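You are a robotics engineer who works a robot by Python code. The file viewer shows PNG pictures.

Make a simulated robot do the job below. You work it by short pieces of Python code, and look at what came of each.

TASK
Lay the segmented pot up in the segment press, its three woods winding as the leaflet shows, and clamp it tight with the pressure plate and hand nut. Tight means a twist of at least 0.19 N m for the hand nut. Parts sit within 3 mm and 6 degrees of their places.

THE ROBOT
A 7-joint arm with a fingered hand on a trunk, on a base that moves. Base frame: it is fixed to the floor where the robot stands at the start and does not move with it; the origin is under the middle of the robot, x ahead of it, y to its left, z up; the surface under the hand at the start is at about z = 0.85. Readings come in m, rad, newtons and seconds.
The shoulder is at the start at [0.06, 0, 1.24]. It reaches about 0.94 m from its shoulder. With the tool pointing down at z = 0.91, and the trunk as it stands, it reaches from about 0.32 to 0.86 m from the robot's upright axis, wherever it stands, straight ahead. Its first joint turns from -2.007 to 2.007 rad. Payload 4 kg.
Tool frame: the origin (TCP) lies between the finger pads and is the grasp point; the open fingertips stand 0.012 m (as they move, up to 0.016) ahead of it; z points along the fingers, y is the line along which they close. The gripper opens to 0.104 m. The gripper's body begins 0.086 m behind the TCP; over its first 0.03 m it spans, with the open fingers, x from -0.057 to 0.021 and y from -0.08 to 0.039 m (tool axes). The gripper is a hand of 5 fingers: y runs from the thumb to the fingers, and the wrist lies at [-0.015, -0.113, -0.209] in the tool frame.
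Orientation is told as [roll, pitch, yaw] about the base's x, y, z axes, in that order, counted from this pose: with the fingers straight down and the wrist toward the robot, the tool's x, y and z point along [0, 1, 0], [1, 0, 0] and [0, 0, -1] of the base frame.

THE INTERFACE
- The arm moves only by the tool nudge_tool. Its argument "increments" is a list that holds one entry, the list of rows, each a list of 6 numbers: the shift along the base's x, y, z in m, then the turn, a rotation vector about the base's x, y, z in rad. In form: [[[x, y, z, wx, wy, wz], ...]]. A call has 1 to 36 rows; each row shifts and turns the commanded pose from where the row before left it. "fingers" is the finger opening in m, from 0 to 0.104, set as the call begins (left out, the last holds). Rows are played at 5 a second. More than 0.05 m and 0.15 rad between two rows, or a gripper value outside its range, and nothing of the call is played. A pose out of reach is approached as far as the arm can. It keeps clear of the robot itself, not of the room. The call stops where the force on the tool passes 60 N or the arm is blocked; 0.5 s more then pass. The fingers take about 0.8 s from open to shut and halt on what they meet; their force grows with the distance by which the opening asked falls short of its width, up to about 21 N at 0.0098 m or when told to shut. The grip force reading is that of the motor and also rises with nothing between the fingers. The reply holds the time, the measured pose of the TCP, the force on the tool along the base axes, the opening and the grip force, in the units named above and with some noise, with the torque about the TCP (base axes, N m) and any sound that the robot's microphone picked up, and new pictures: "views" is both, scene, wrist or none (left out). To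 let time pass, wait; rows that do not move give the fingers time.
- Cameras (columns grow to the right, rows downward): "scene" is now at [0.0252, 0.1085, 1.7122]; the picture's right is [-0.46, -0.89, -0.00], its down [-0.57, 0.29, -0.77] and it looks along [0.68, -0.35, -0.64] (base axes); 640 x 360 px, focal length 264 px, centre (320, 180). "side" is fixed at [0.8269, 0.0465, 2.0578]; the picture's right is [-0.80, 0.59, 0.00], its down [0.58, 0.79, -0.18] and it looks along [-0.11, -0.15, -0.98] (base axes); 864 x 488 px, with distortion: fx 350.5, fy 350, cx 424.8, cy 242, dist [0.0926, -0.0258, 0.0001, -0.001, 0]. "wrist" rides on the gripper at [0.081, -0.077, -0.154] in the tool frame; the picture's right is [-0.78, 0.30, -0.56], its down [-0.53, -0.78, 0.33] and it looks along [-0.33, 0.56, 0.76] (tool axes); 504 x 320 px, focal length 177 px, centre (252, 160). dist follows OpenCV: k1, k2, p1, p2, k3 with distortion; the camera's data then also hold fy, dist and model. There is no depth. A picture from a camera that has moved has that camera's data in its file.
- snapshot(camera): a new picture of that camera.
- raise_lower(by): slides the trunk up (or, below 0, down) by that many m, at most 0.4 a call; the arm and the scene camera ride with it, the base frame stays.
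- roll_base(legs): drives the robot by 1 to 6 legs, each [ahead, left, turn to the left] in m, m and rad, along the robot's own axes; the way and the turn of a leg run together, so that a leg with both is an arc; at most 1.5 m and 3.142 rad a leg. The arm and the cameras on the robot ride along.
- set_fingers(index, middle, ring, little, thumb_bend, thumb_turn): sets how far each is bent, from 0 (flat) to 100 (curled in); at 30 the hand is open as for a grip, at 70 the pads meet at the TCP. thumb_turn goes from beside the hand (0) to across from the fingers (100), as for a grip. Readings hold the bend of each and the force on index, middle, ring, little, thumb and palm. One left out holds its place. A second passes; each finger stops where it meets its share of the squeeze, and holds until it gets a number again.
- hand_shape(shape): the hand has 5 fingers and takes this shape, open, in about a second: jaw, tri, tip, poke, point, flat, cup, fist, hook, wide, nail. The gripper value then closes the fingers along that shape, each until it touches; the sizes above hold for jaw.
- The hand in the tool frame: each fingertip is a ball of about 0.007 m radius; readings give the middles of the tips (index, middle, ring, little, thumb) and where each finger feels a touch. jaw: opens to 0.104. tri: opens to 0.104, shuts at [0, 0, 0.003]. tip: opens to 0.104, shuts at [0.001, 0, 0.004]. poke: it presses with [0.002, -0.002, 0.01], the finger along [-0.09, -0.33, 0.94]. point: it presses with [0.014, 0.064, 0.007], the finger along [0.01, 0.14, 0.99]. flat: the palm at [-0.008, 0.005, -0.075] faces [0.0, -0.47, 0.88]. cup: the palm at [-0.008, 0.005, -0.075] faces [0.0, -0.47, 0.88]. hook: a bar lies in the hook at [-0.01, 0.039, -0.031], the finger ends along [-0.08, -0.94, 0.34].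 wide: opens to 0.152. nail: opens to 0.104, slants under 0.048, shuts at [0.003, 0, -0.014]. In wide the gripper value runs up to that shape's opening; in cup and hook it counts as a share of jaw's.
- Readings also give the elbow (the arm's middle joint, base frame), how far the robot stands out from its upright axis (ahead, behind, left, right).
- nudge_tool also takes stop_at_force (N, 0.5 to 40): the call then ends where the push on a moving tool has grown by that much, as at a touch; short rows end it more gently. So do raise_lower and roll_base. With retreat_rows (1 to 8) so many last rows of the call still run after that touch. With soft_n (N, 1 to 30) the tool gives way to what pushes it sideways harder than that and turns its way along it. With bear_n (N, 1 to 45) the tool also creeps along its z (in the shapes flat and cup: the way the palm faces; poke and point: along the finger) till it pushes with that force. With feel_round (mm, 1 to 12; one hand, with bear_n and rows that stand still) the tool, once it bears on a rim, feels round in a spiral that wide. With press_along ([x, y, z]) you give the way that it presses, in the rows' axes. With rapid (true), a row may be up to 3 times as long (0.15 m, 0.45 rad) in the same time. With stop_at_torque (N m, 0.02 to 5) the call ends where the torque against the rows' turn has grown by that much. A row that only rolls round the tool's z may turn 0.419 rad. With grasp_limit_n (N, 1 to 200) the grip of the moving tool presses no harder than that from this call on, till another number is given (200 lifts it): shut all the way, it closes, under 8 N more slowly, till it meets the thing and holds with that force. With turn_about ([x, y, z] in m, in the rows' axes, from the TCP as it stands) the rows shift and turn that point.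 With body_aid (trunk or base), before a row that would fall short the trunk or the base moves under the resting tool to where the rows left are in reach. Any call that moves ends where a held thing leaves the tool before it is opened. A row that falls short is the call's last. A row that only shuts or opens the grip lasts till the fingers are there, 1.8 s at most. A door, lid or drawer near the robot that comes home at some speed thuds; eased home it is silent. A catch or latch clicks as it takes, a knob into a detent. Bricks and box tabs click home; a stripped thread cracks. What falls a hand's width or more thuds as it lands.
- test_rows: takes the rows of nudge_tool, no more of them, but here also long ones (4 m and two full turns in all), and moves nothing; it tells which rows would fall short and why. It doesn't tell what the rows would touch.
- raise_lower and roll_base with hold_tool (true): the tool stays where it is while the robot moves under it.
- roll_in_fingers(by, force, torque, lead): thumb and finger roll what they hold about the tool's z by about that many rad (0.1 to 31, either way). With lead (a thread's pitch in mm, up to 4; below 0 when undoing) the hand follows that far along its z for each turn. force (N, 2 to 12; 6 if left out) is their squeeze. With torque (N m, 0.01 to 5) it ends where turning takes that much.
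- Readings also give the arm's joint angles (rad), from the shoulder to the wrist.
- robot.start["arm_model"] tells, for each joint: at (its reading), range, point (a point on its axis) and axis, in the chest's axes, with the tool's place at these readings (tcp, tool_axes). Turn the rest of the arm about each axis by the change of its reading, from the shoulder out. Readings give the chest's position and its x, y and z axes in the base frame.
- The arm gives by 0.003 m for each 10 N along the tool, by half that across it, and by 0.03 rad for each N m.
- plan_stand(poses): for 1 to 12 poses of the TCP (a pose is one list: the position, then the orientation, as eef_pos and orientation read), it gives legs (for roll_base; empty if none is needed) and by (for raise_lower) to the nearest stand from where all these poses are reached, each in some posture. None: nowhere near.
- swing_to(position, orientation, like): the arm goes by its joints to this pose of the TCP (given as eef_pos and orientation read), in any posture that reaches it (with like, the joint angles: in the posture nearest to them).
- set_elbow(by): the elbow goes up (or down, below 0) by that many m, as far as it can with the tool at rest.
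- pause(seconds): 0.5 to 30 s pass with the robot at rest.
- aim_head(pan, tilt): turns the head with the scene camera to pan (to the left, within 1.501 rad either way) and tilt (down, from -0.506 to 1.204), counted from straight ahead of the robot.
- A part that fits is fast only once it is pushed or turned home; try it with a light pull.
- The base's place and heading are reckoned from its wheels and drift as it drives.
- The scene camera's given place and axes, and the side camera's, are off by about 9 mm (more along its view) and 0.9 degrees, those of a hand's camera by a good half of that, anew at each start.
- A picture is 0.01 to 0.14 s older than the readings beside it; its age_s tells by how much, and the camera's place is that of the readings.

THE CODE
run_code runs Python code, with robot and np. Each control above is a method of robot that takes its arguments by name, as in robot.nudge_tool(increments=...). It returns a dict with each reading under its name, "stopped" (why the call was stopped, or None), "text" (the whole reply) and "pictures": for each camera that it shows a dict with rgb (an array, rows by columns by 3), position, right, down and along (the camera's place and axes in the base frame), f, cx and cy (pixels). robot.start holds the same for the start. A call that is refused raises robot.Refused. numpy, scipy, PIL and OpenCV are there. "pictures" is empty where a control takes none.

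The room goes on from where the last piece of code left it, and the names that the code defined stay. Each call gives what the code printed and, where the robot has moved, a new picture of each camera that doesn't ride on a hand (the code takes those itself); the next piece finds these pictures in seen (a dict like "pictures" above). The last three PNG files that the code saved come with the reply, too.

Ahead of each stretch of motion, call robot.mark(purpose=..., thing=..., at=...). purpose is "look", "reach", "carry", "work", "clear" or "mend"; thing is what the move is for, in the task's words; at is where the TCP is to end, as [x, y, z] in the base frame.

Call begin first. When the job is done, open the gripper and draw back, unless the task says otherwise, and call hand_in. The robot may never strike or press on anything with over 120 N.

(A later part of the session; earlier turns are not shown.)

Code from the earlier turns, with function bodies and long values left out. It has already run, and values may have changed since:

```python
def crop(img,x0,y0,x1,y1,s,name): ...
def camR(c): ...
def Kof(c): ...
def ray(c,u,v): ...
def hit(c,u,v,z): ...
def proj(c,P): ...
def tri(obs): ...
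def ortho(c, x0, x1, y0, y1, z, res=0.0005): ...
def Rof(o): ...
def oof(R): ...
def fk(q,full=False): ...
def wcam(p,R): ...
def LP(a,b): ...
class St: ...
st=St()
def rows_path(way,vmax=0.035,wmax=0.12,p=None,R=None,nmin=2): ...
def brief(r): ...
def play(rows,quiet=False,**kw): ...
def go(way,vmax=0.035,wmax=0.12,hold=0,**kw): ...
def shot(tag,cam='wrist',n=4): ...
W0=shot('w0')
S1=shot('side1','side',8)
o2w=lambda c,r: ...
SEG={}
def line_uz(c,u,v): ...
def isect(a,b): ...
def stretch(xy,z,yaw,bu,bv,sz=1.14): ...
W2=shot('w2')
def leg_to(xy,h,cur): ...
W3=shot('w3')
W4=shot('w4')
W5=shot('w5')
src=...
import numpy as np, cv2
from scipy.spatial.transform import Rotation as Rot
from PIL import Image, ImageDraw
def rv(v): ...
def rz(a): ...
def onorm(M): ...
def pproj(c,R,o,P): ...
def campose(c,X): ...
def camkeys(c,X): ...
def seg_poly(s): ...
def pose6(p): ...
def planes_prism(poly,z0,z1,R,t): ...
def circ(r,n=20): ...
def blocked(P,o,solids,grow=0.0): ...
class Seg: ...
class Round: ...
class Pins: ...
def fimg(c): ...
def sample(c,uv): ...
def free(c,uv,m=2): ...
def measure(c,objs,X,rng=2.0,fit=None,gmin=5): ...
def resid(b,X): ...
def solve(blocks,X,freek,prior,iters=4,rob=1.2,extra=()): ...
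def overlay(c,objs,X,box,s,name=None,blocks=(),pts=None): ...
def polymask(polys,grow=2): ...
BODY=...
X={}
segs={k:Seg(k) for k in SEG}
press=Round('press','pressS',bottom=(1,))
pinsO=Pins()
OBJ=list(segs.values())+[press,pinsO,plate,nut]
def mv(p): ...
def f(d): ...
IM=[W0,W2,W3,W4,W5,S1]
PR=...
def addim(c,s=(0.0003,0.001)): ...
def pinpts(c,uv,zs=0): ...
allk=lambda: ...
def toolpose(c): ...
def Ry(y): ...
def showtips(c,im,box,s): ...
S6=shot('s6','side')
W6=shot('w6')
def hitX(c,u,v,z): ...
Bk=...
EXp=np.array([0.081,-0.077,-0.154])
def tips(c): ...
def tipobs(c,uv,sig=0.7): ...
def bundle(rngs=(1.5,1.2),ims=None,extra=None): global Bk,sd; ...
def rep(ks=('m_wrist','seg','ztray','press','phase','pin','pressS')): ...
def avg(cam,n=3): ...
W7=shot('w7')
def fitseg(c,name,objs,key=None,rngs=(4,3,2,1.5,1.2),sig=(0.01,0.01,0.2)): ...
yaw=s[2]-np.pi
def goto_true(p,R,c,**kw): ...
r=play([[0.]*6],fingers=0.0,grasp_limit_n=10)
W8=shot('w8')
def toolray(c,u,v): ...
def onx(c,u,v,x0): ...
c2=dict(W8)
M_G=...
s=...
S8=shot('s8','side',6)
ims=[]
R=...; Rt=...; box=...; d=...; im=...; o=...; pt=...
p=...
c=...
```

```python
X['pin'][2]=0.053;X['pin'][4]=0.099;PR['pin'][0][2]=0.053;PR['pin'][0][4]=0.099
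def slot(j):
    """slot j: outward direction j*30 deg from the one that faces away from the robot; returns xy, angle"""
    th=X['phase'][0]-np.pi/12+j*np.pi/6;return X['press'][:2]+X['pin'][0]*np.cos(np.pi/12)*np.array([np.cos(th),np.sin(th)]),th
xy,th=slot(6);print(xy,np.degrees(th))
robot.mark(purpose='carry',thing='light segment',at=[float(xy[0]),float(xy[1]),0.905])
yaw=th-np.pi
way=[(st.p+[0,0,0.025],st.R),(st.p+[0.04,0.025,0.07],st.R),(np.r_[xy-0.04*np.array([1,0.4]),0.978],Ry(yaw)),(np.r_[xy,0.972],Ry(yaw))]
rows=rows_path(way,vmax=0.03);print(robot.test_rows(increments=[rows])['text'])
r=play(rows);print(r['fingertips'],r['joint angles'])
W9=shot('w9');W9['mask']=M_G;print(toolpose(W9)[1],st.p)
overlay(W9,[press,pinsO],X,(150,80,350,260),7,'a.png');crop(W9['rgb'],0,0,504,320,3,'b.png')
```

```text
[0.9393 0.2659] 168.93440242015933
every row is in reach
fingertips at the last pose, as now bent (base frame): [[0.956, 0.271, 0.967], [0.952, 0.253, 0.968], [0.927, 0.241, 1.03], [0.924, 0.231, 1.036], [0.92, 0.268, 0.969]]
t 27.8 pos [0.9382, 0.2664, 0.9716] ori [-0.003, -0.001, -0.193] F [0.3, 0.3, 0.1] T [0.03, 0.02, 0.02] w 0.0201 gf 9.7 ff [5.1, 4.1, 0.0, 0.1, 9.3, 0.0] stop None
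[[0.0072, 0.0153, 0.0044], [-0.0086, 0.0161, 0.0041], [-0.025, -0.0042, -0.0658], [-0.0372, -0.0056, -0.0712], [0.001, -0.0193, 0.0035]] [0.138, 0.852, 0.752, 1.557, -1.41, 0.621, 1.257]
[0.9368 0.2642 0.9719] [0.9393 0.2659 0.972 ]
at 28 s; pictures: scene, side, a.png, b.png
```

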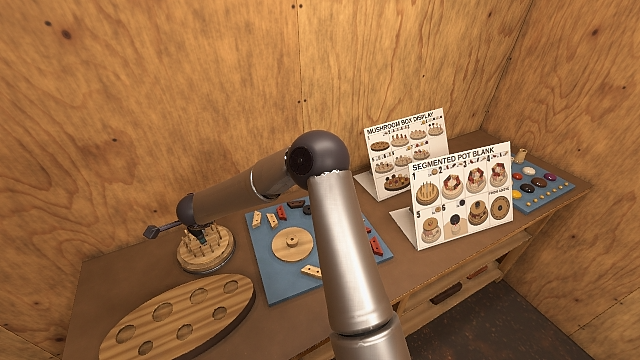

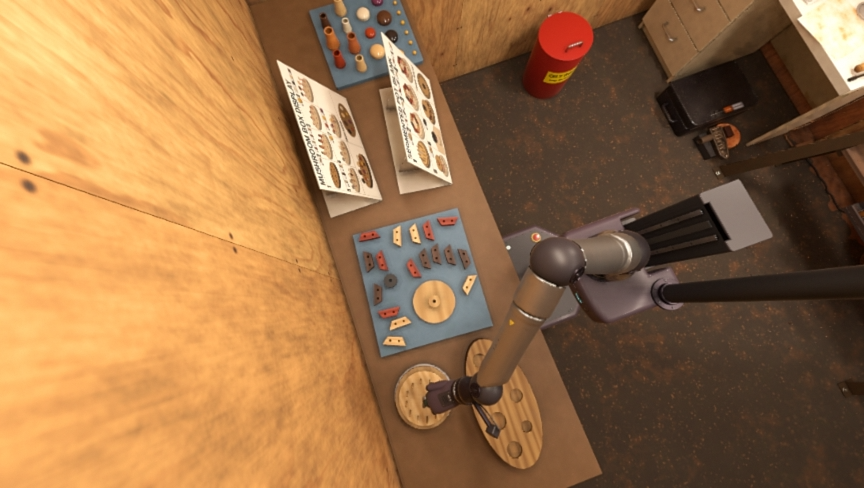

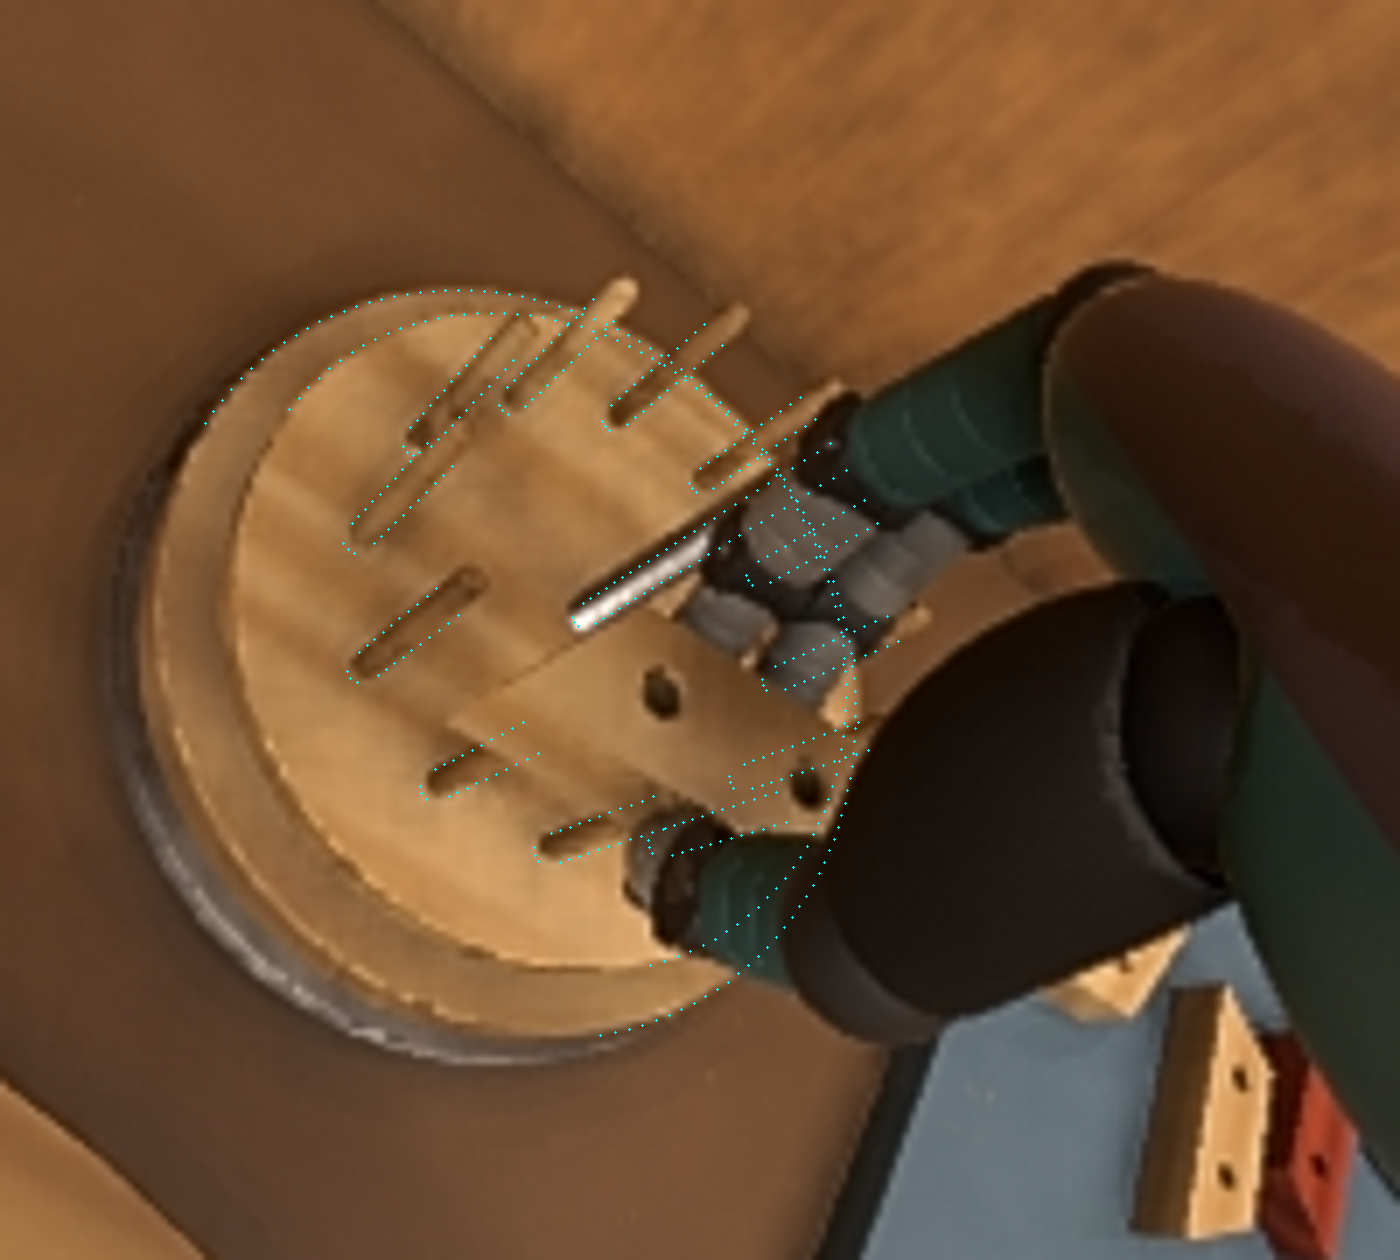

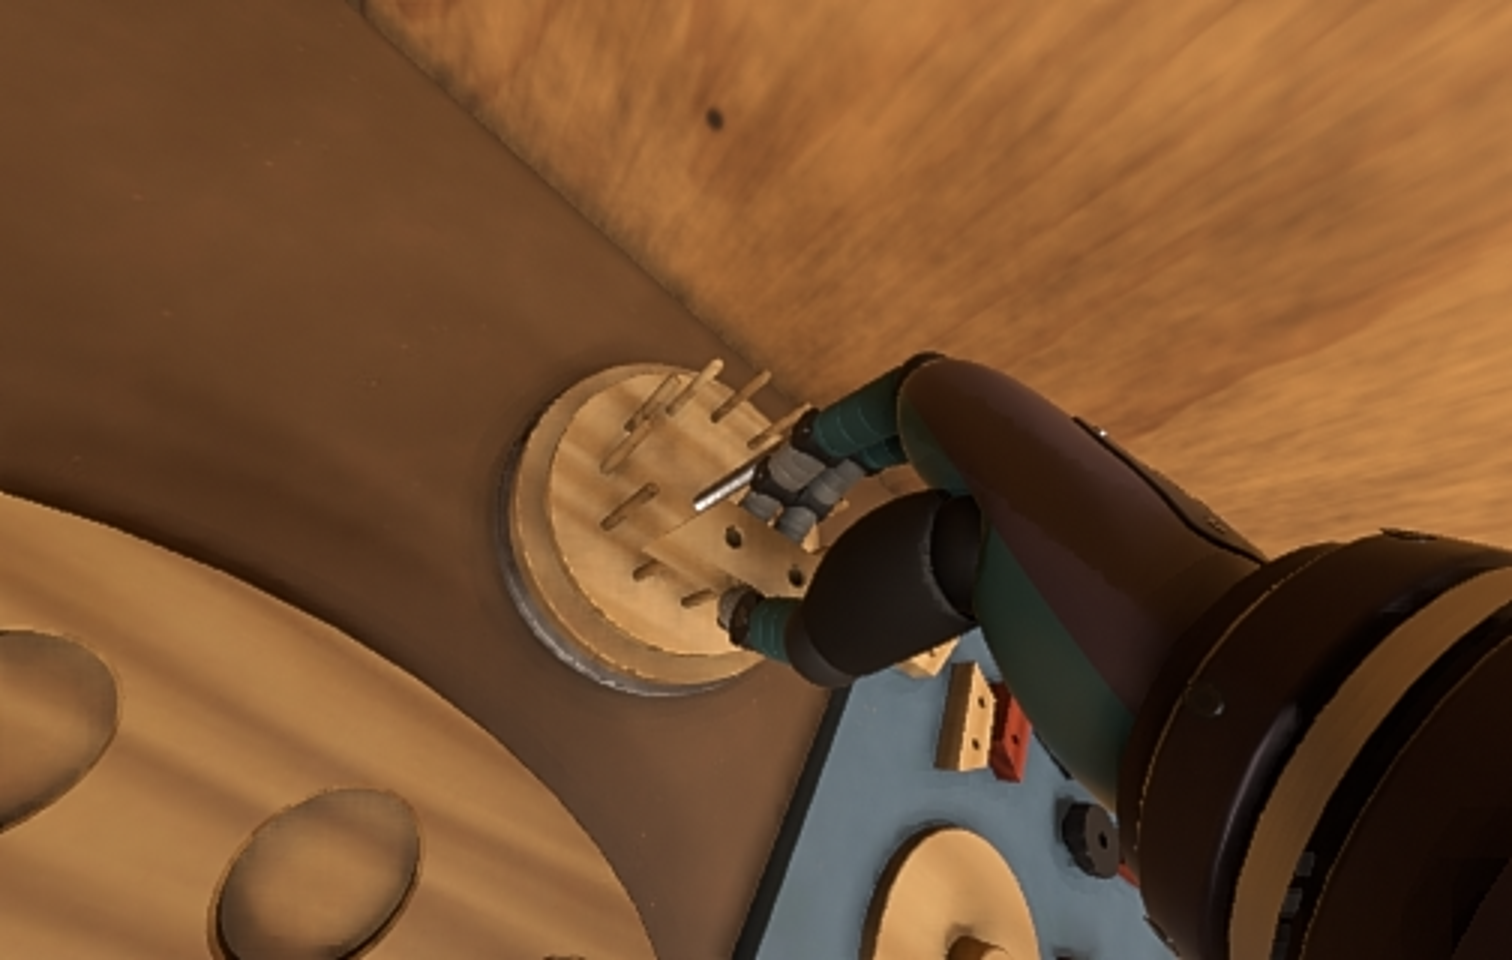

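```python
src=src.replace("if fr<-0.02 or wid>2.2: sp.append((i,2,a))","if fr<0.02 or wid>1.5: sp.append((i,2,a))")
src=src.replace("""                for da in (-0.5,0,0.5): sp.append((i,0,az+da,1))""","""                for da in (-0.5,0,0.5): sp.append((i,0,az+da,1))
                for da in (-0.6,0,0.6): sp.append((i,1,da,2))""")
src=src.replace("""            return s.centres(X)[i]+np.c_[r*np.cos(a+e*k),r*np.sin(a+e*k),h*(f+e*(1-k))]""",
"""            Cc=s.centres(X)[i];P=Cc+np.c_[r*np.cos(a+e*k),r*np.sin(a+e*k),h*(f+e*(1-k))]
            T=Cc+np.c_[0*h,0*h,h-r];v=o-T;v/=np.linalg.norm(v,axis=1)[:,None];sd_=np.cross(v,[0,0,1.]);sd_/=np.linalg.norm(sd_,axis=1)[:,None];up=np.cross(sd_,v)
            Q=T+r[:,None]*(up*np.cos(a+e)[:,None]+sd_*np.sin(a+e)[:,None])
            return np.where((k==2)[:,None],Q,P)""")
src=src.replace("0,g[2] if i<12 else g[4],np.eye(3)","0,(g[2] if i<12 else g[4])-0.003,np.eye(3)")
src=src.replace("if 2*r*sc<1.8 or L<7: continue","if 2*r*sc<2.3 or L<7 or (i==12 and not getattr(s,'rod',False)): continue")
exec(src);open('vis.py','w').write(src)
segs={k:Seg(k) for k in SEG};press=Round('press','pressS',bottom=(1,));pinsO=Pins();plate=Round('plate','plateS',bottom=(0,1),hole=0.0045);nut=Round('nut','nutS',bottom=(0,),hole=0.004)
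OBJ=list(segs.values())+[press,pinsO,plate,nut]
rest=[o for o in OBJ if o.name!='L5']
for c in (W0,W2,W3,W4,W5,S1): c['objs']=rest+[Seg('L5','L5old')]
W6['objs']=rest+[Seg('L5','L5mid')];W7['objs']=rest+[Seg('L5','L5pick')]
X['L5g']=X['L5'].copy();W8['objs']=rest+[Seg('L5','L5g')];fitseg(W8,'L5',W8['objs'],'L5g',rngs=(2,1.5));IM.append(W8)
del X['L5']
SEGM=[(210,184),(243,163),(275,182),(275,210),(250,205)]
W9['mask']=M_G|polymask([SEGM]);W9['objs']=rest;addim(W9);IM.append(W9)
for c in IM:
    if c['cam']=='wrist': PR['n_'+c['tag']]=(0,[0.0005]*3+[0.0015]*3)
PR['pin']=(np.array([0.0535,0.0028,0.053,0.004,0.099]),[0.003,0.001,0.003,1e-5,1e-5]);X['pin'][3]=0.004
X['pressS'][[2,4]]=-0.008
bundle((2,1.5,1.2),extra=[]);rep();rep(('L5g','plateS','nutS'))
for c in IM:
    if c['cam']=='wrist': print(c['tag'],X['n_'+c['tag']])
overlay(W9,[press,pinsO],X,(160,110,300,240),10,'a.png',Bk)
def g(c): c2=dict(c);c2['rgb']=(255*(c['rgb']/255.)**0.7).astype(np.uint8);return c2
ob=Seg('L5','L5g');ims=[np.array(overlay(g(W8),[ob],X,(210,160,280,210),18,blocks=[dict(b,c=None) for b in []])),np.array(overlay(g(W9),[],X,(210,160,280,210),18))]
Image.fromarray(np.concatenate(ims,0)).save('b.png')
```

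```text
med {'w0': 0.12, 'w2': 0.14, 'w3': 0.13, 'w4': 0.11, 'w5': 0.12, 'side1': 0.1, 'w6': 0.14, 'w7': 0.14, 'w8': 0.14, 'w9': 0.16}
m_wrist [-0.0017  0.0073 -0.0027  0.0033 -0.003   0.0001] [0.0004 0.0005 0.0019 0.001  0.0008 0.0014]
seg [0.0125 0.0123 0.0298 0.0179 0.0139] [0.0001 0.0001 0.0001 0.0001 0.    ]
ztray [0.8695] [0.0016]
press [0.9909 0.2558 0.8881] [0.001  0.0011 0.0016]
phase [0.0658] [0.0021]
pin [0.0538 0.0029 0.0545 0.004  0.099 ] [0.0001 0.     0.0004 0.     0.    ]
pressS [ 0.0895 -0.022  -0.0105  0.0775 -0.0105 -0.    ] [0.0001 0.     0.0001 0.0001 0.0001 0.    ]
L5g [0.689  0.1272 2.8322] [0.0008 0.0011 0.0063]
plateS [0.0696 0.     0.0109 0.0195 0.0109 0.0309] [0.0001 0.     0.0001 0.0002 0.0001 0.0003]
nutS [ 0.022  -0.      0.0211] [0.0002 0.     0.0002]
w0 [-0.0001  0.     -0.0002 -0.0002 -0.0003 -0.0008]
w2 [ 0.0002 -0.0001 -0.      0.0019 -0.0008  0.0018]
w3 [-0.0001  0.0001  0.0002 -0.0004 -0.001   0.    ]
w4 [ 0.      0.0001 -0.0003 -0.0009 -0.0006 -0.0005]
w5 [-0.0001 -0.0003 -0.0001  0.0001  0.0005  0.    ]
w6 [-0.0005 -0.0001  0.0007 -0.0001  0.0007  0.0013]
w7 [ 0.0001 -0.0003  0.0001 -0.0002  0.0004  0.001 ]
w8 [ 0.0007  0.0004 -0.0004 -0.0007  0.0013 -0.0021]
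w9 [-0.0004  0.0003  0.0001  0.0006 -0.0004 -0.0006]
at 28 s; pictures: a.png, b.png
```

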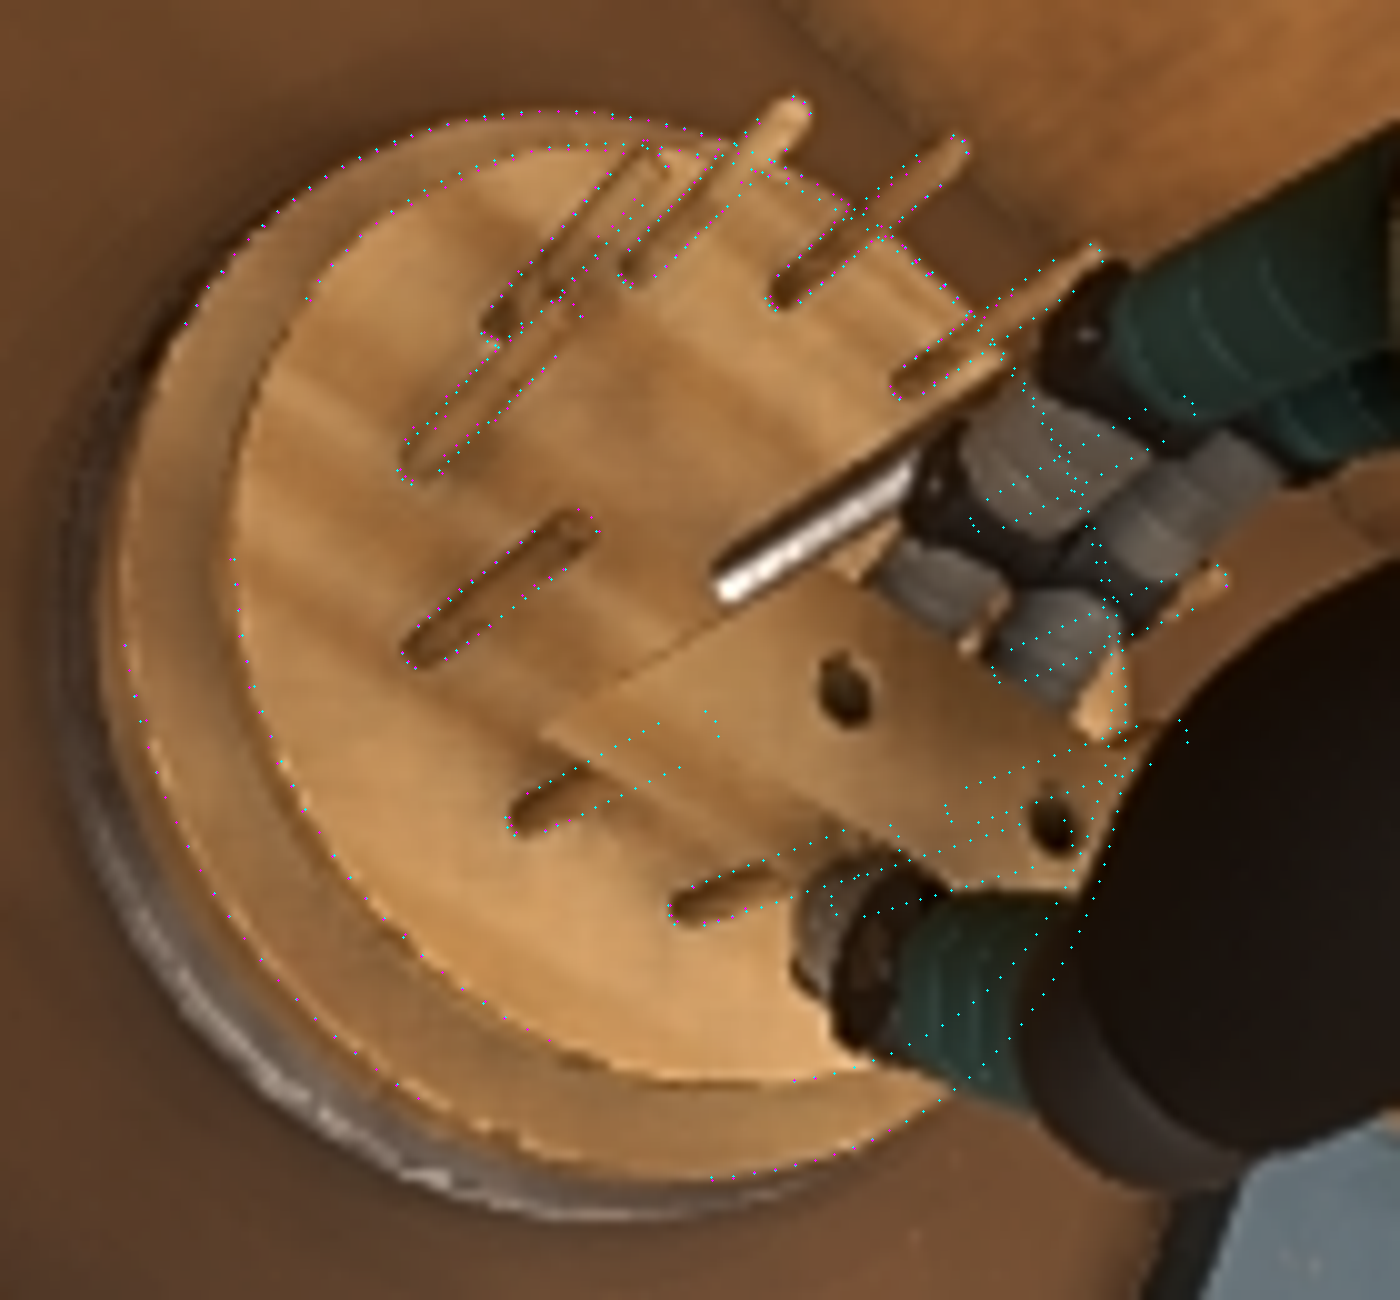

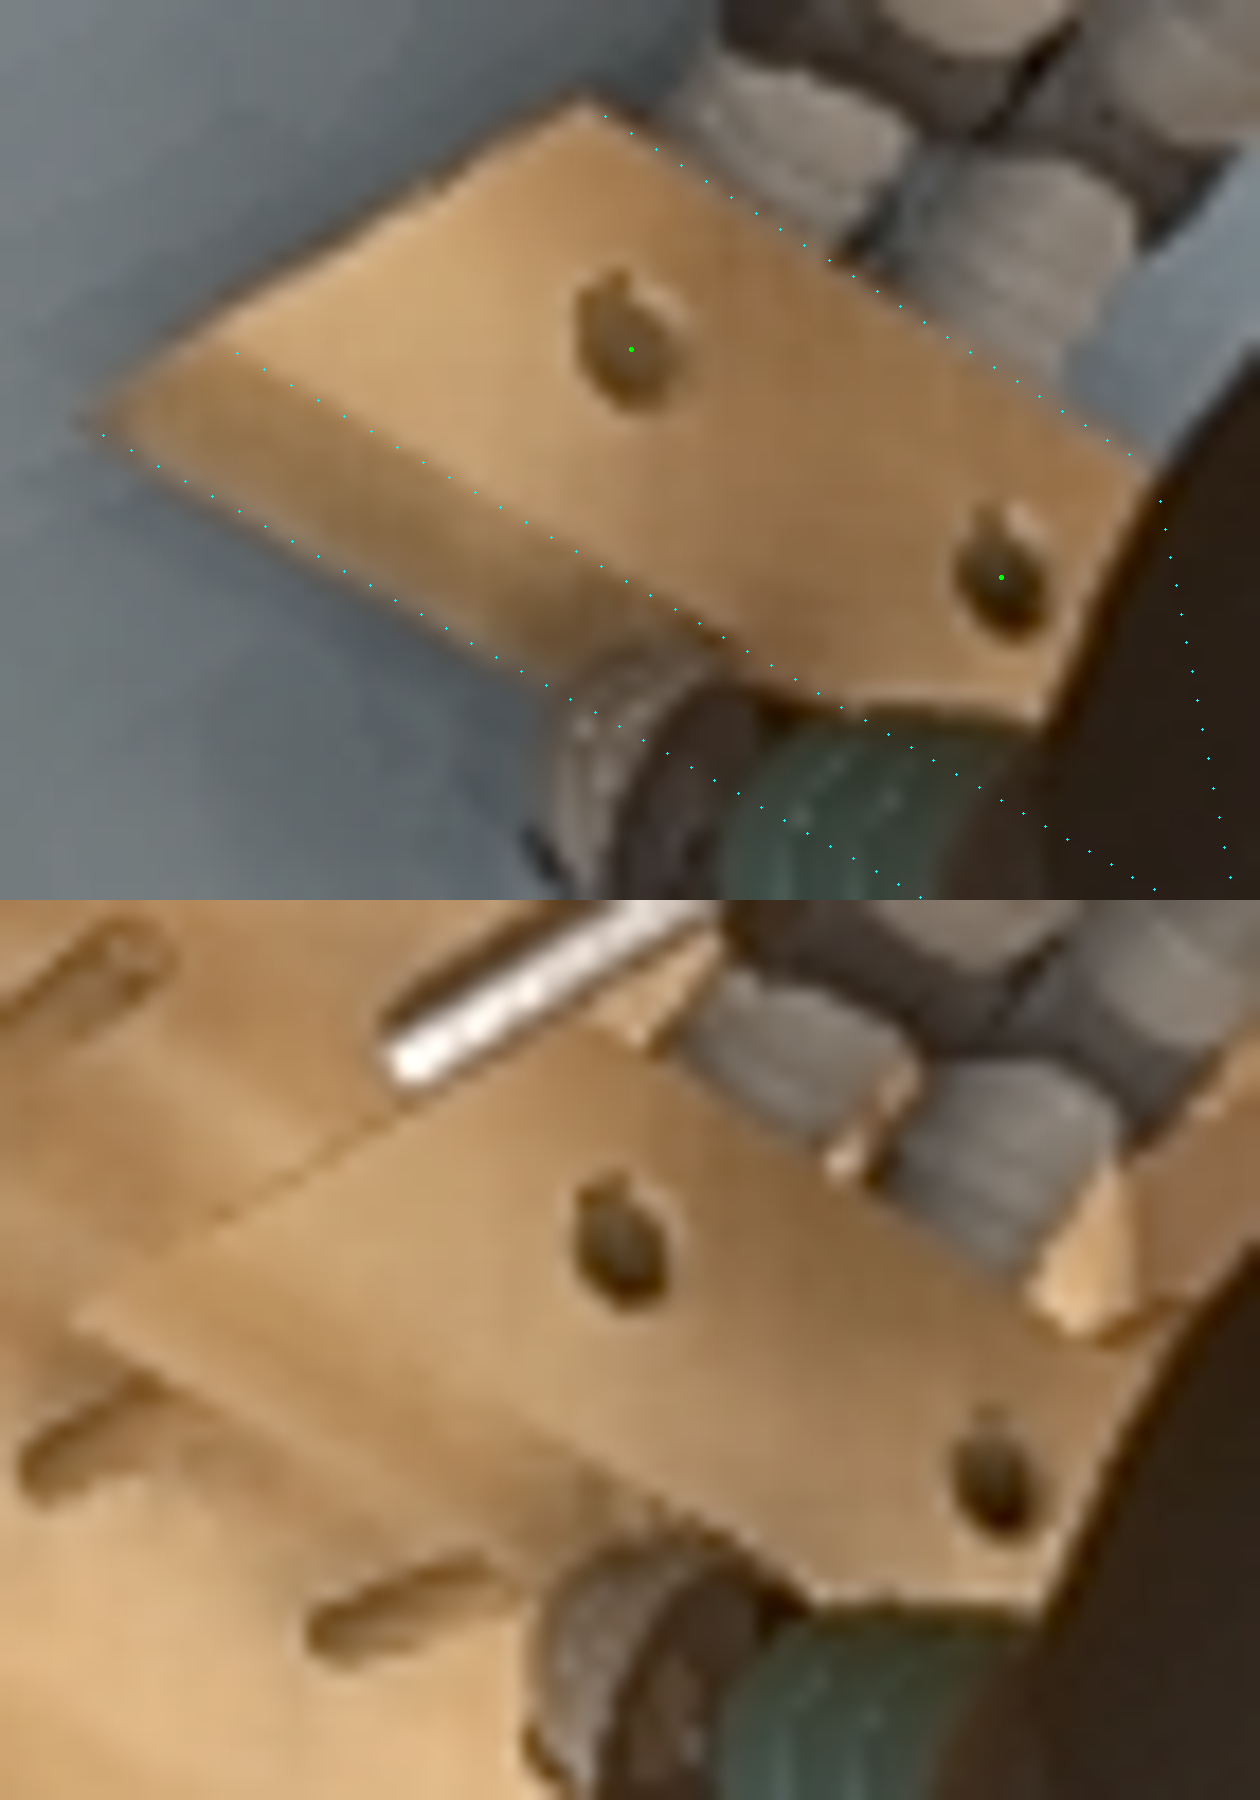

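```python
src=src.replace("return np.array([[g[4],0,g[3]],[-g[4],0,g[3]]])@Ro.T+t","hz=g[3]-X['holez'][0];return np.array([[g[4],0,hz],[-g[4],0,hz]])@Ro.T+t").replace("s.keys=[s.key,'seg','ztray']","s.keys=[s.key,'seg','ztray','holez']")
exec(src);open('vis.py','w').write(src)
X['holez']=np.array([0.0003]);PR['holez']=(0.0003,[0.001])
def remake(o):
    if type(o).__name__=='Seg': return Seg(o.name,o.key)
    return o
segs={k:Seg(k) for k in SEG}
for c in IM: c['objs']=[remake(o) for o in c['objs']]
rest=[remake(o) for o in rest]
bundle((1.2,),extra=[]);rep(('holez','seg','ztray'))
def T4(R,p): T=np.eye(4);T[:3,:3]=R;T[:3,3]=p;return T
def truetool(c):
    """tool pose that goes with the fitted camera pose"""
    R,o=campose(c,X);R0,o0=campose(c,{'m_wrist':X['m_wrist']})
    return T4(R.T,o)@np.linalg.inv(T4(R0.T,o0))@T4(*toolpose(c))
def to6(T):
    R=T[:3,:3];z=R[:,2];ax=np.cross([0,0,1.],z);s=np.linalg.norm(ax);v=ax/s*np.arcsin(s) if s>1e-9 else ax
    Z=rv(v).T@R;return np.r_[T[:3,3],np.arctan2(Z[1,0],Z[0,0])+np.pi/2,v[:2]]
def fitcam(c,objs,rngs=(2.5,1.5,1.2),fit=None):
    k='n_'+c['tag']
    if k not in X: addim(c,(0.0006,0.0018))
    for rng in rngs:
        B=measure(c,objs,X,rng,fit=fit);s=solve(B,X,[k],PR,iters=2,rob=1.5)
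    return B
def fitheld(c,name,G,objs,sig=(0.002,0.002,0.0004,0.03,0.02,0.02)):
    X['H']=to6(truetool(c)@G);m=X['H'].copy();ob=Seg(name,'H')
    for rng in (2.5,1.5,1.2):
        B=measure(c,[ob],X,rng);s=solve(B,X,['H'],{'H':(m,sig)},iters=2,rob=1.5)
    T=T4(*ob.pose(X));return np.linalg.inv(truetool(c))@T,T,B,s['H']
def slotT(j,z): xy,th=slot(j);return T4(rz(th-np.pi/2),np.r_[xy,z])
def err(T,j):
    S_=slotT(j,0);E=np.linalg.inv(S_)@T;hs=np.array([[0.0139,0,0,1],[-0.0139,0,0,1]])@E.T
    e=hs[:,:2]-[[0.0139,0],[-0.0139,0]];p=to6(E)
    print('  holes off (along,out) mm',np.round(e*1000,2).tolist(),'bottom over base %.1f'%((T[2,3]-X['press'][2])*1000),'yaw %.2f'%np.degrees(p[3]-np.pi/2),'tilt',np.round(np.degrees(p[4:]),2))
    return np.linalg.norm(e,axis=1).max()
G8=np.linalg.inv(truetool(W8))@T4(*Seg('L5','L5g').pose(X));print(G8)
W9h=dict(W9);W9h['mask']=M_G
G9,T9,B,s=fitheld(W9h,'L5',G8,[]);print(G9,s);err(T9,6)
overlay(W9h,[Seg('L5','H')],X,(210,160,280,210),18,'a.png',B)
```

```text
med {'w0': 0.12, 'w2': 0.14, 'w3': 0.13, 'w4': 0.11, 'w5': 0.12, 'side1': 0.1, 'w6': 0.14, 'w7': 0.14, 'w8': 0.14, 'w9': 0.15}
holez [0.0002] [0.0001]
seg [0.0126 0.0123 0.0298 0.0179 0.0139] [0.0001 0.0001 0.0001 0.0001 0.    ]
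ztray [0.8695] [0.0016]
[[ 0.9999 -0.0108  0.0018  0.0005]
 [-0.0109 -0.9999  0.0046 -0.0012]
 [ 0.0017 -0.0046 -1.      0.0138]
 [ 0.      0.      0.      1.    ]]
[[ 1.     -0.0082  0.0035  0.0009]
 [-0.0083 -0.9996  0.0259 -0.0019]
 [ 0.0033 -0.0259 -0.9997  0.0139]
 [ 0.      0.      0.      1.    ]] [0.0003 0.0005 0.0004 0.0109 0.0174 0.0109]
  holes off (along,out) mm [[-1.26, 5.03], [-1.26, 4.68]] bottom over base 69.6 yaw 0.70 tilt [1.37 0.47]
at 28 s; pictures: a.png
```

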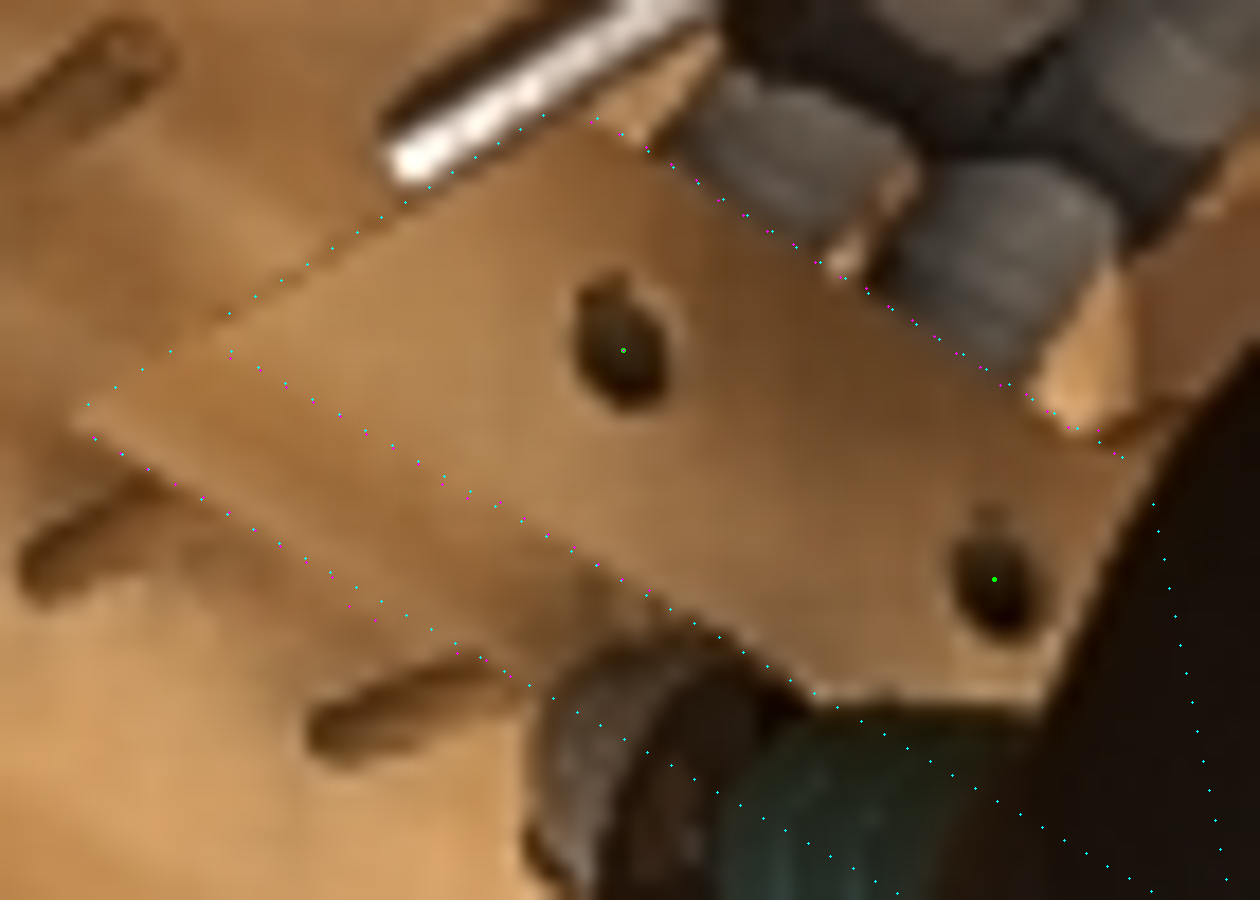

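```python
def target_tool(G,j,h,level=0.6):
    """tool pose that puts the held segment's underside h over the press's top at slot j"""
    Tt=slotT(j,X['press'][2]+h)@np.linalg.inv(G);R=Tt[:3,:3];o=oof(R);R2=Rof([o[0]*level,o[1]*level,o[2]])
    return T4(R2,slotT(j,X['press'][2]+h)[:3,3]-R2@G[:3,3])
def move_true(Tt,Tnow,**kw):
    return go([(st.p+Tt[:3,3]-Tnow[:3,3],Tt[:3,:3]@Tnow[:3,:3].T@st.R)],**kw)
PLACED=[]
def segmask(c,T,grow=2):
    pl=seg_poly(X['seg']);V=np.r_[np.c_[pl,np.full(4,0.018)],np.c_[pl,np.zeros(4)]]@T[:3,:3].T+T[:3,3]
    return polymask([cv2.convexHull(pproj(c,*campose(c,X),V).astype(np.float32))[:,0]],grow)
NS=[20]
def look_held(name,G,j,show=None):
    NS[0]+=1;c=shot('h%d'%NS[0]);addim(c,(0.0006,0.0018))
    c['mask']=M_G|segmask(c,truetool(c)@G,3);c['objs']=[press,pinsO]+list(PLACED)+[o for o in rest if o.name in TRAY or o.name in('plate','nut')]
    B0=fitcam(c,c['objs']);ch=dict(c);ch['mask']=M_G
    G2,T,B,s=fitheld(ch,name,G,[]);e=err(T,j)
    print('  cam corr',np.round(X['n_'+c['tag']]*1000,1),'in hand',np.round(G2[:3,3]*1000,1),'holes seen',sum(len(b['pt'])//2 for b in B if b.get('hole')))
    if show: overlay(c,[press,pinsO,Seg(name,'H')]+list(PLACED),X,show,8,'a.png')
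    return c,G2,T,e
TRAY=[k for k in SEG if k!='L5']
r=move_true(target_tool(G9,6,0.0575),truetool(W9),vmax=0.006,stop_at_force=3)
Gref=G8.copy();c,G,T,e=look_held('L5',Gref,6,show=(170,100,330,240))
```

```text
t 29.1 pos [0.9448, 0.2652, 0.9593] ori [0.005, -0.014, -0.198] F [-0.1, -0.7, -0.1] T [0.01, 0.01, -0.01] w 0.0201 gf 10.0 ff [5.1, 4.0, 0.0, 0.1, 9.3, 0.1] stop None
  holes off (along,out) mm [[-0.33, -0.61], [-0.33, -0.71]] bottom over base 58.1 yaw 0.22 tilt [ 0.27 -0.2 ]
  cam corr [ 0.7  1.2 -0.8 -1.3 -0.1 -1.2] in hand [ 0.7 -1.8 13.9] holes seen 1
at 29 s; pictures: scene, side, a.png
```

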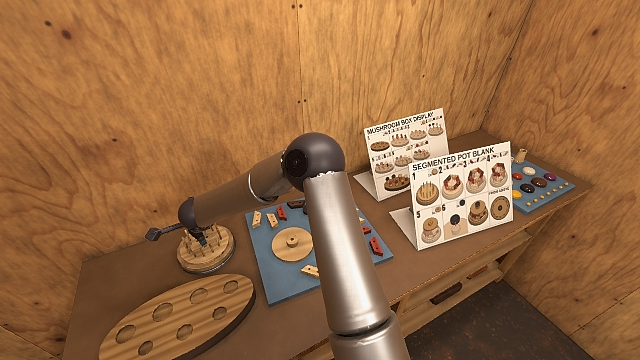

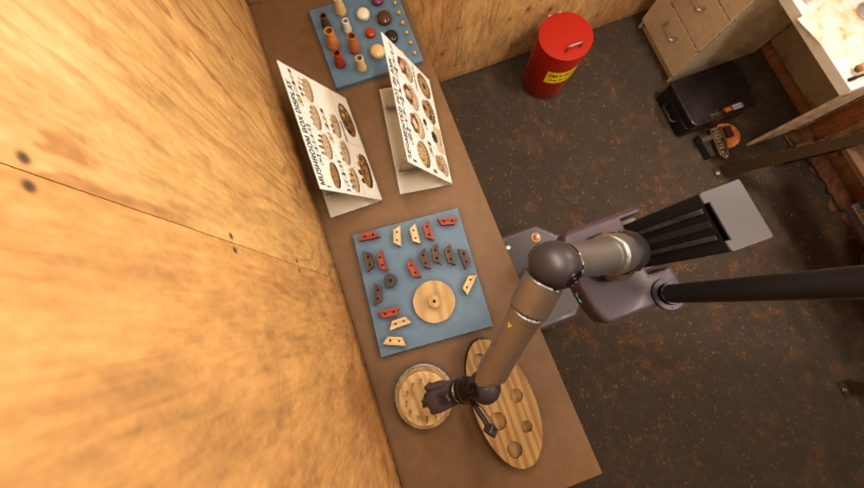

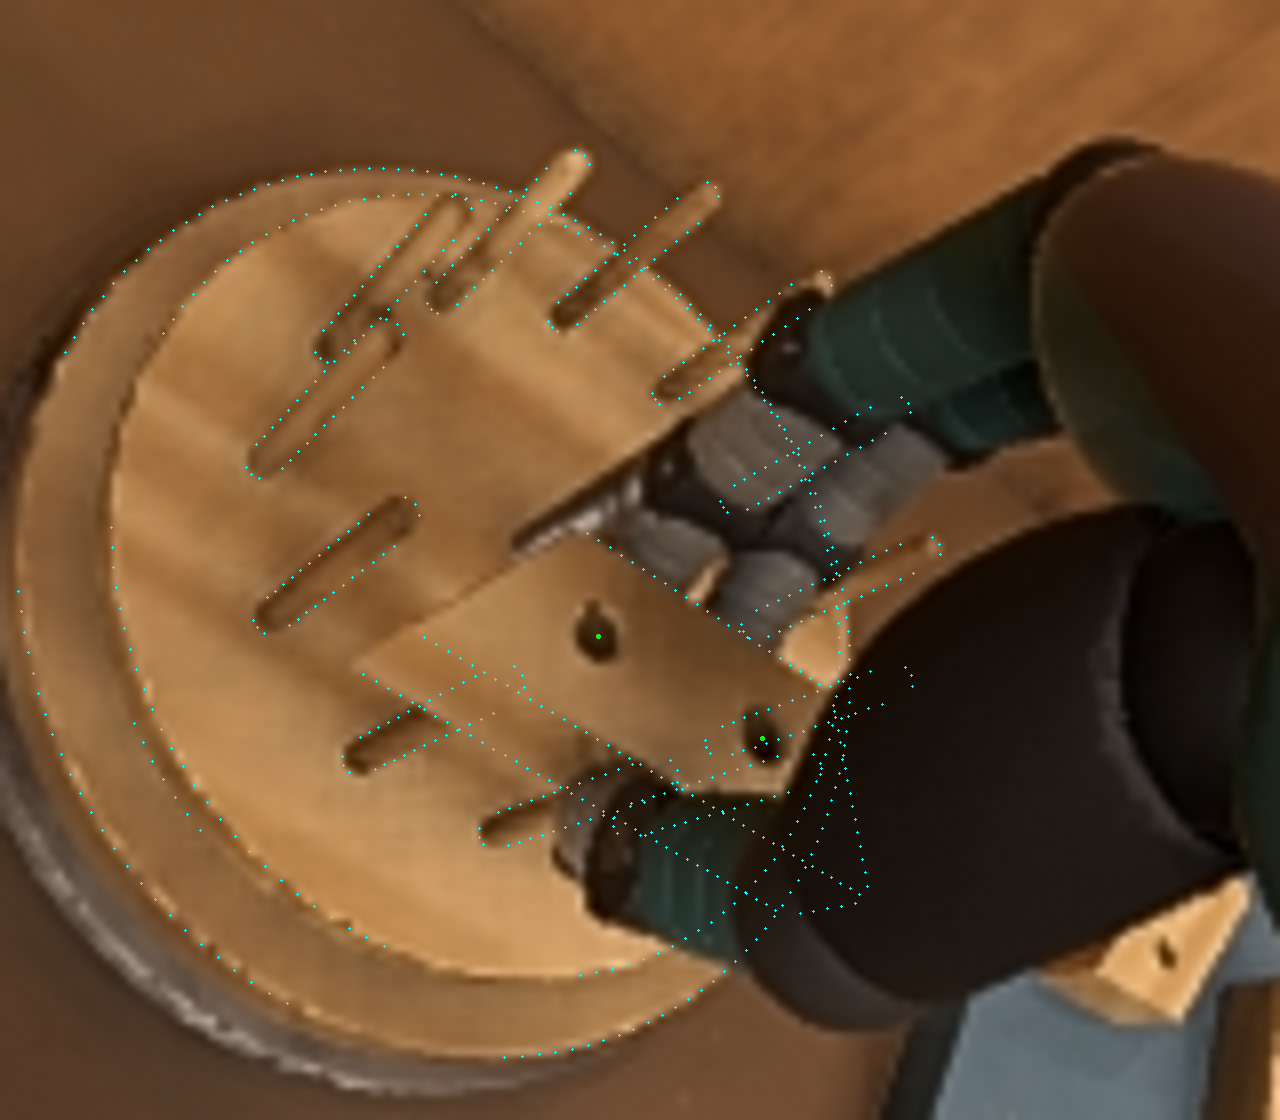

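```python
M_G=polymask([BODY,[(300,121),(268,131),(250,156),(248,165),(270,178),(278,169),(290,158),(300,153),(310,160)],[(324,165),(297,162),(275,186),(270,200),(254,200),(248,195),(238,201),(239,211),(248,220),(280,232),(324,210)]],1)
def descend(G,j,Tnow,h_end,force=3,step=0.005,**kw):
    T1=target_tool(G,j,0.0555);d=T1[:3,3]-Tnow[:3,3];w=Rot.from_matrix(T1[:3,:3]@Tnow[:3,:3].T).as_rotvec();w[:2]=0
    rows=[[d[0],d[1],d[2],*w]];n=int(np.ceil((0.0555-h_end)/step));rows+=[[0,0,-(0.0555-h_end)/n,0,0,0]]*n
    return play([[float(x) for x in r] for r in rows],stop_at_force=force,**kw)
r=descend(G,6,truetool(c),0.030)
c,G,T,e=look_held('L5',Gref,6,show=(170,100,330,240));print(r['fingertips'],r.get('touch'))
```

```text
t 30.4 pos [0.9427, 0.2659, 0.9531] ori [0.006, -0.015, -0.21] F [0.6, -0.1, -0.7] T [0.08, -0.03, -0.1] w 0.0197 gf 10.1 ff [5.4, 6.3, 0.1, 0.1, 9.5, 0.0] stop stopped in row 4: the force on the tool changed by as much as was asked; the commanded pose now lies on the row's line, as far along as the tool got
  holes off (along,out) mm [[-0.83, -0.25], [-0.82, 0.56]] bottom over base 50.7 yaw -1.68 tilt [ 0.41 -0.47]
  cam corr [-0.8  0.7 -1.1 -0.8 -1.5 -0.1] in hand [ 0.9 -1.7 13.9] holes seen 2
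[[0.0072, 0.0153, 0.0044], [-0.0088, 0.0158, 0.0037], [-0.025, -0.0042, -0.0658], [-0.0372, -0.0056, -0.0712], [0.001, -0.0193, 0.0035]] [[0.0092, 0.011, 0.0044], [-0.008, 0.0111, 0.0042], None, None, [0.0018, -0.0136, 0.0024]]
at 30 s; pictures: scene, side, a.png
```

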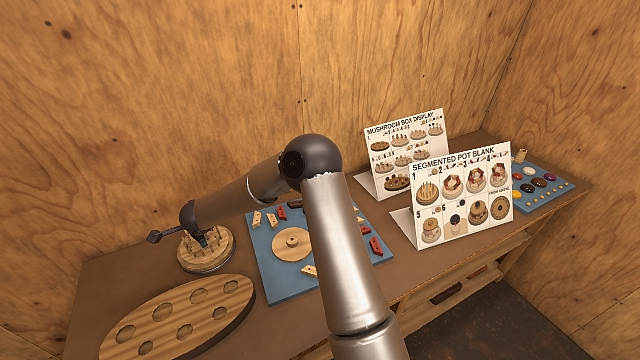

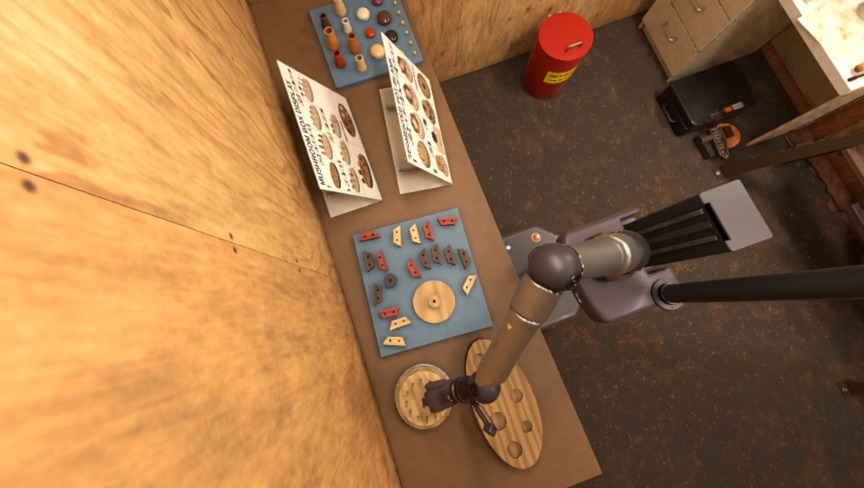

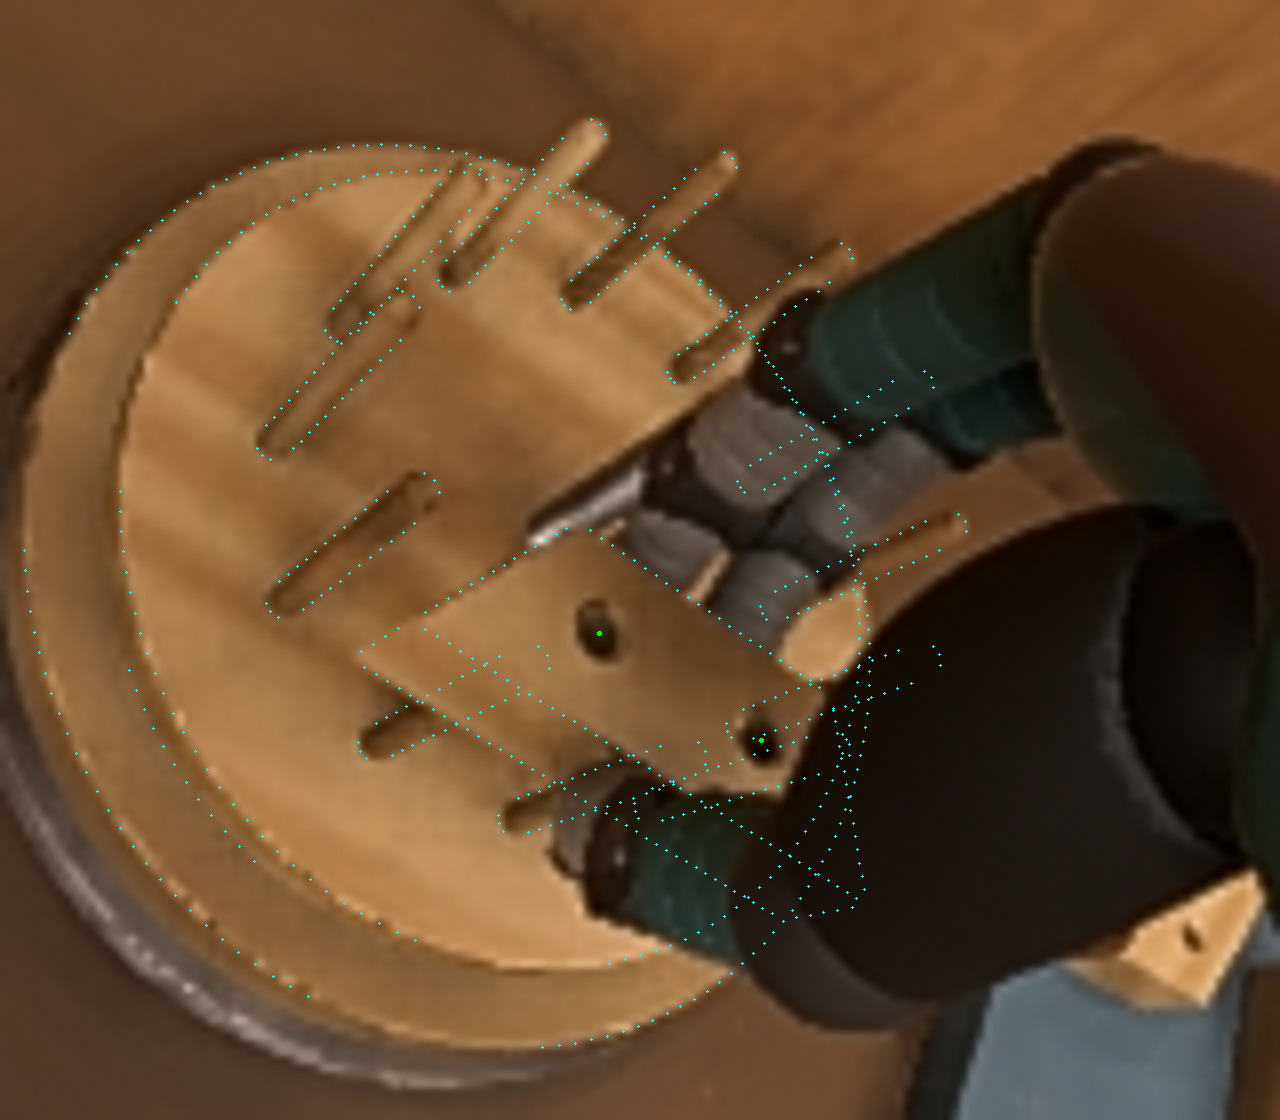

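```python
r=robot.pause(seconds=0.6);st.r=r;print(r['text'])
Sx=shot('s10','side',6);Cx=shot('c10','scene',6)
Tt=truetool(c);Rt,pt=Tt[:3,:3],Tt[:3,3];print(Rt.T@(X['press']+[0,0,0.099]-pt))
R,o=campose(Sx,X);ctr=pproj(Sx,R,o,pt[None])[0].astype(int);box=(ctr[0]-30,ctr[1]-22,ctr[0]+14,ctr[1]+22)
overlay(g(Sx),[],X,box,22,'a.png',pts=[X['press']+[0,0,0.099],X['press']]+[Rt@[x,y,-0.028]+pt for x in (-0.02,0,0.02) for y in (0.04,0.06)])
crop(g(Cx)['rgb'],165,195,245,275,12,'b.png')
```

```text
t: 31.0
eef_pos: [0.9435, 0.2654, 0.9529]
orientation: [0.006, -0.016, -0.21]
contact_force: [-0.6, 0.9, -1.3]
mean force: [-0.82, 0.39, -1.57]
torque: [0.02, -0.03, 0.02]
gripper_width: 0.0193
gripper_force: 10.1
shape: tri
bend: [63.0, 64.0, 100.0, 100.0, 61.0, 100.0]
finger forces: [4.6, 4.5, 0.1, 0.0, 8.7, 0.0]
fingertips: [[0.0072, 0.0153, 0.0044], [-0.0088, 0.0158, 0.0037], [-0.025, -0.0042, -0.0658], [-0.0372, -0.0056, -0.0712], [0.0005, -0.0197, 0.0034]]
touch: [[0.0075, 0.0115, 0.0037], [-0.0094, 0.0109, 0.0036], -, -, [0.0013, -0.0144, 0.0027]]
joint angles: [0.103, 0.876, 0.7, 1.552, -1.471, 0.588, 1.344]
elbow: [0.5758, 0.1339, 1.3618]
trunk travel left (down, up): [-0.72, 0.27]
robot x, y, heading: [0.2654, 0.2512, -0.282]
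stands out: [0.699, 0.276, 0.276, 0.276]
chest position: [0.2705, 0.2512, 1.1396]
chest axes: [[0.9595, -0.2816, -0.0019], [0.2816, 0.9595, -0.001], [0.0021, 0.0005, 1.0]]
head pan, tilt: [-0.476, 0.696]
[ 0.0026  0.051  -0.0337]
at 31 s; pictures: scene, side, a.png, b.png
```

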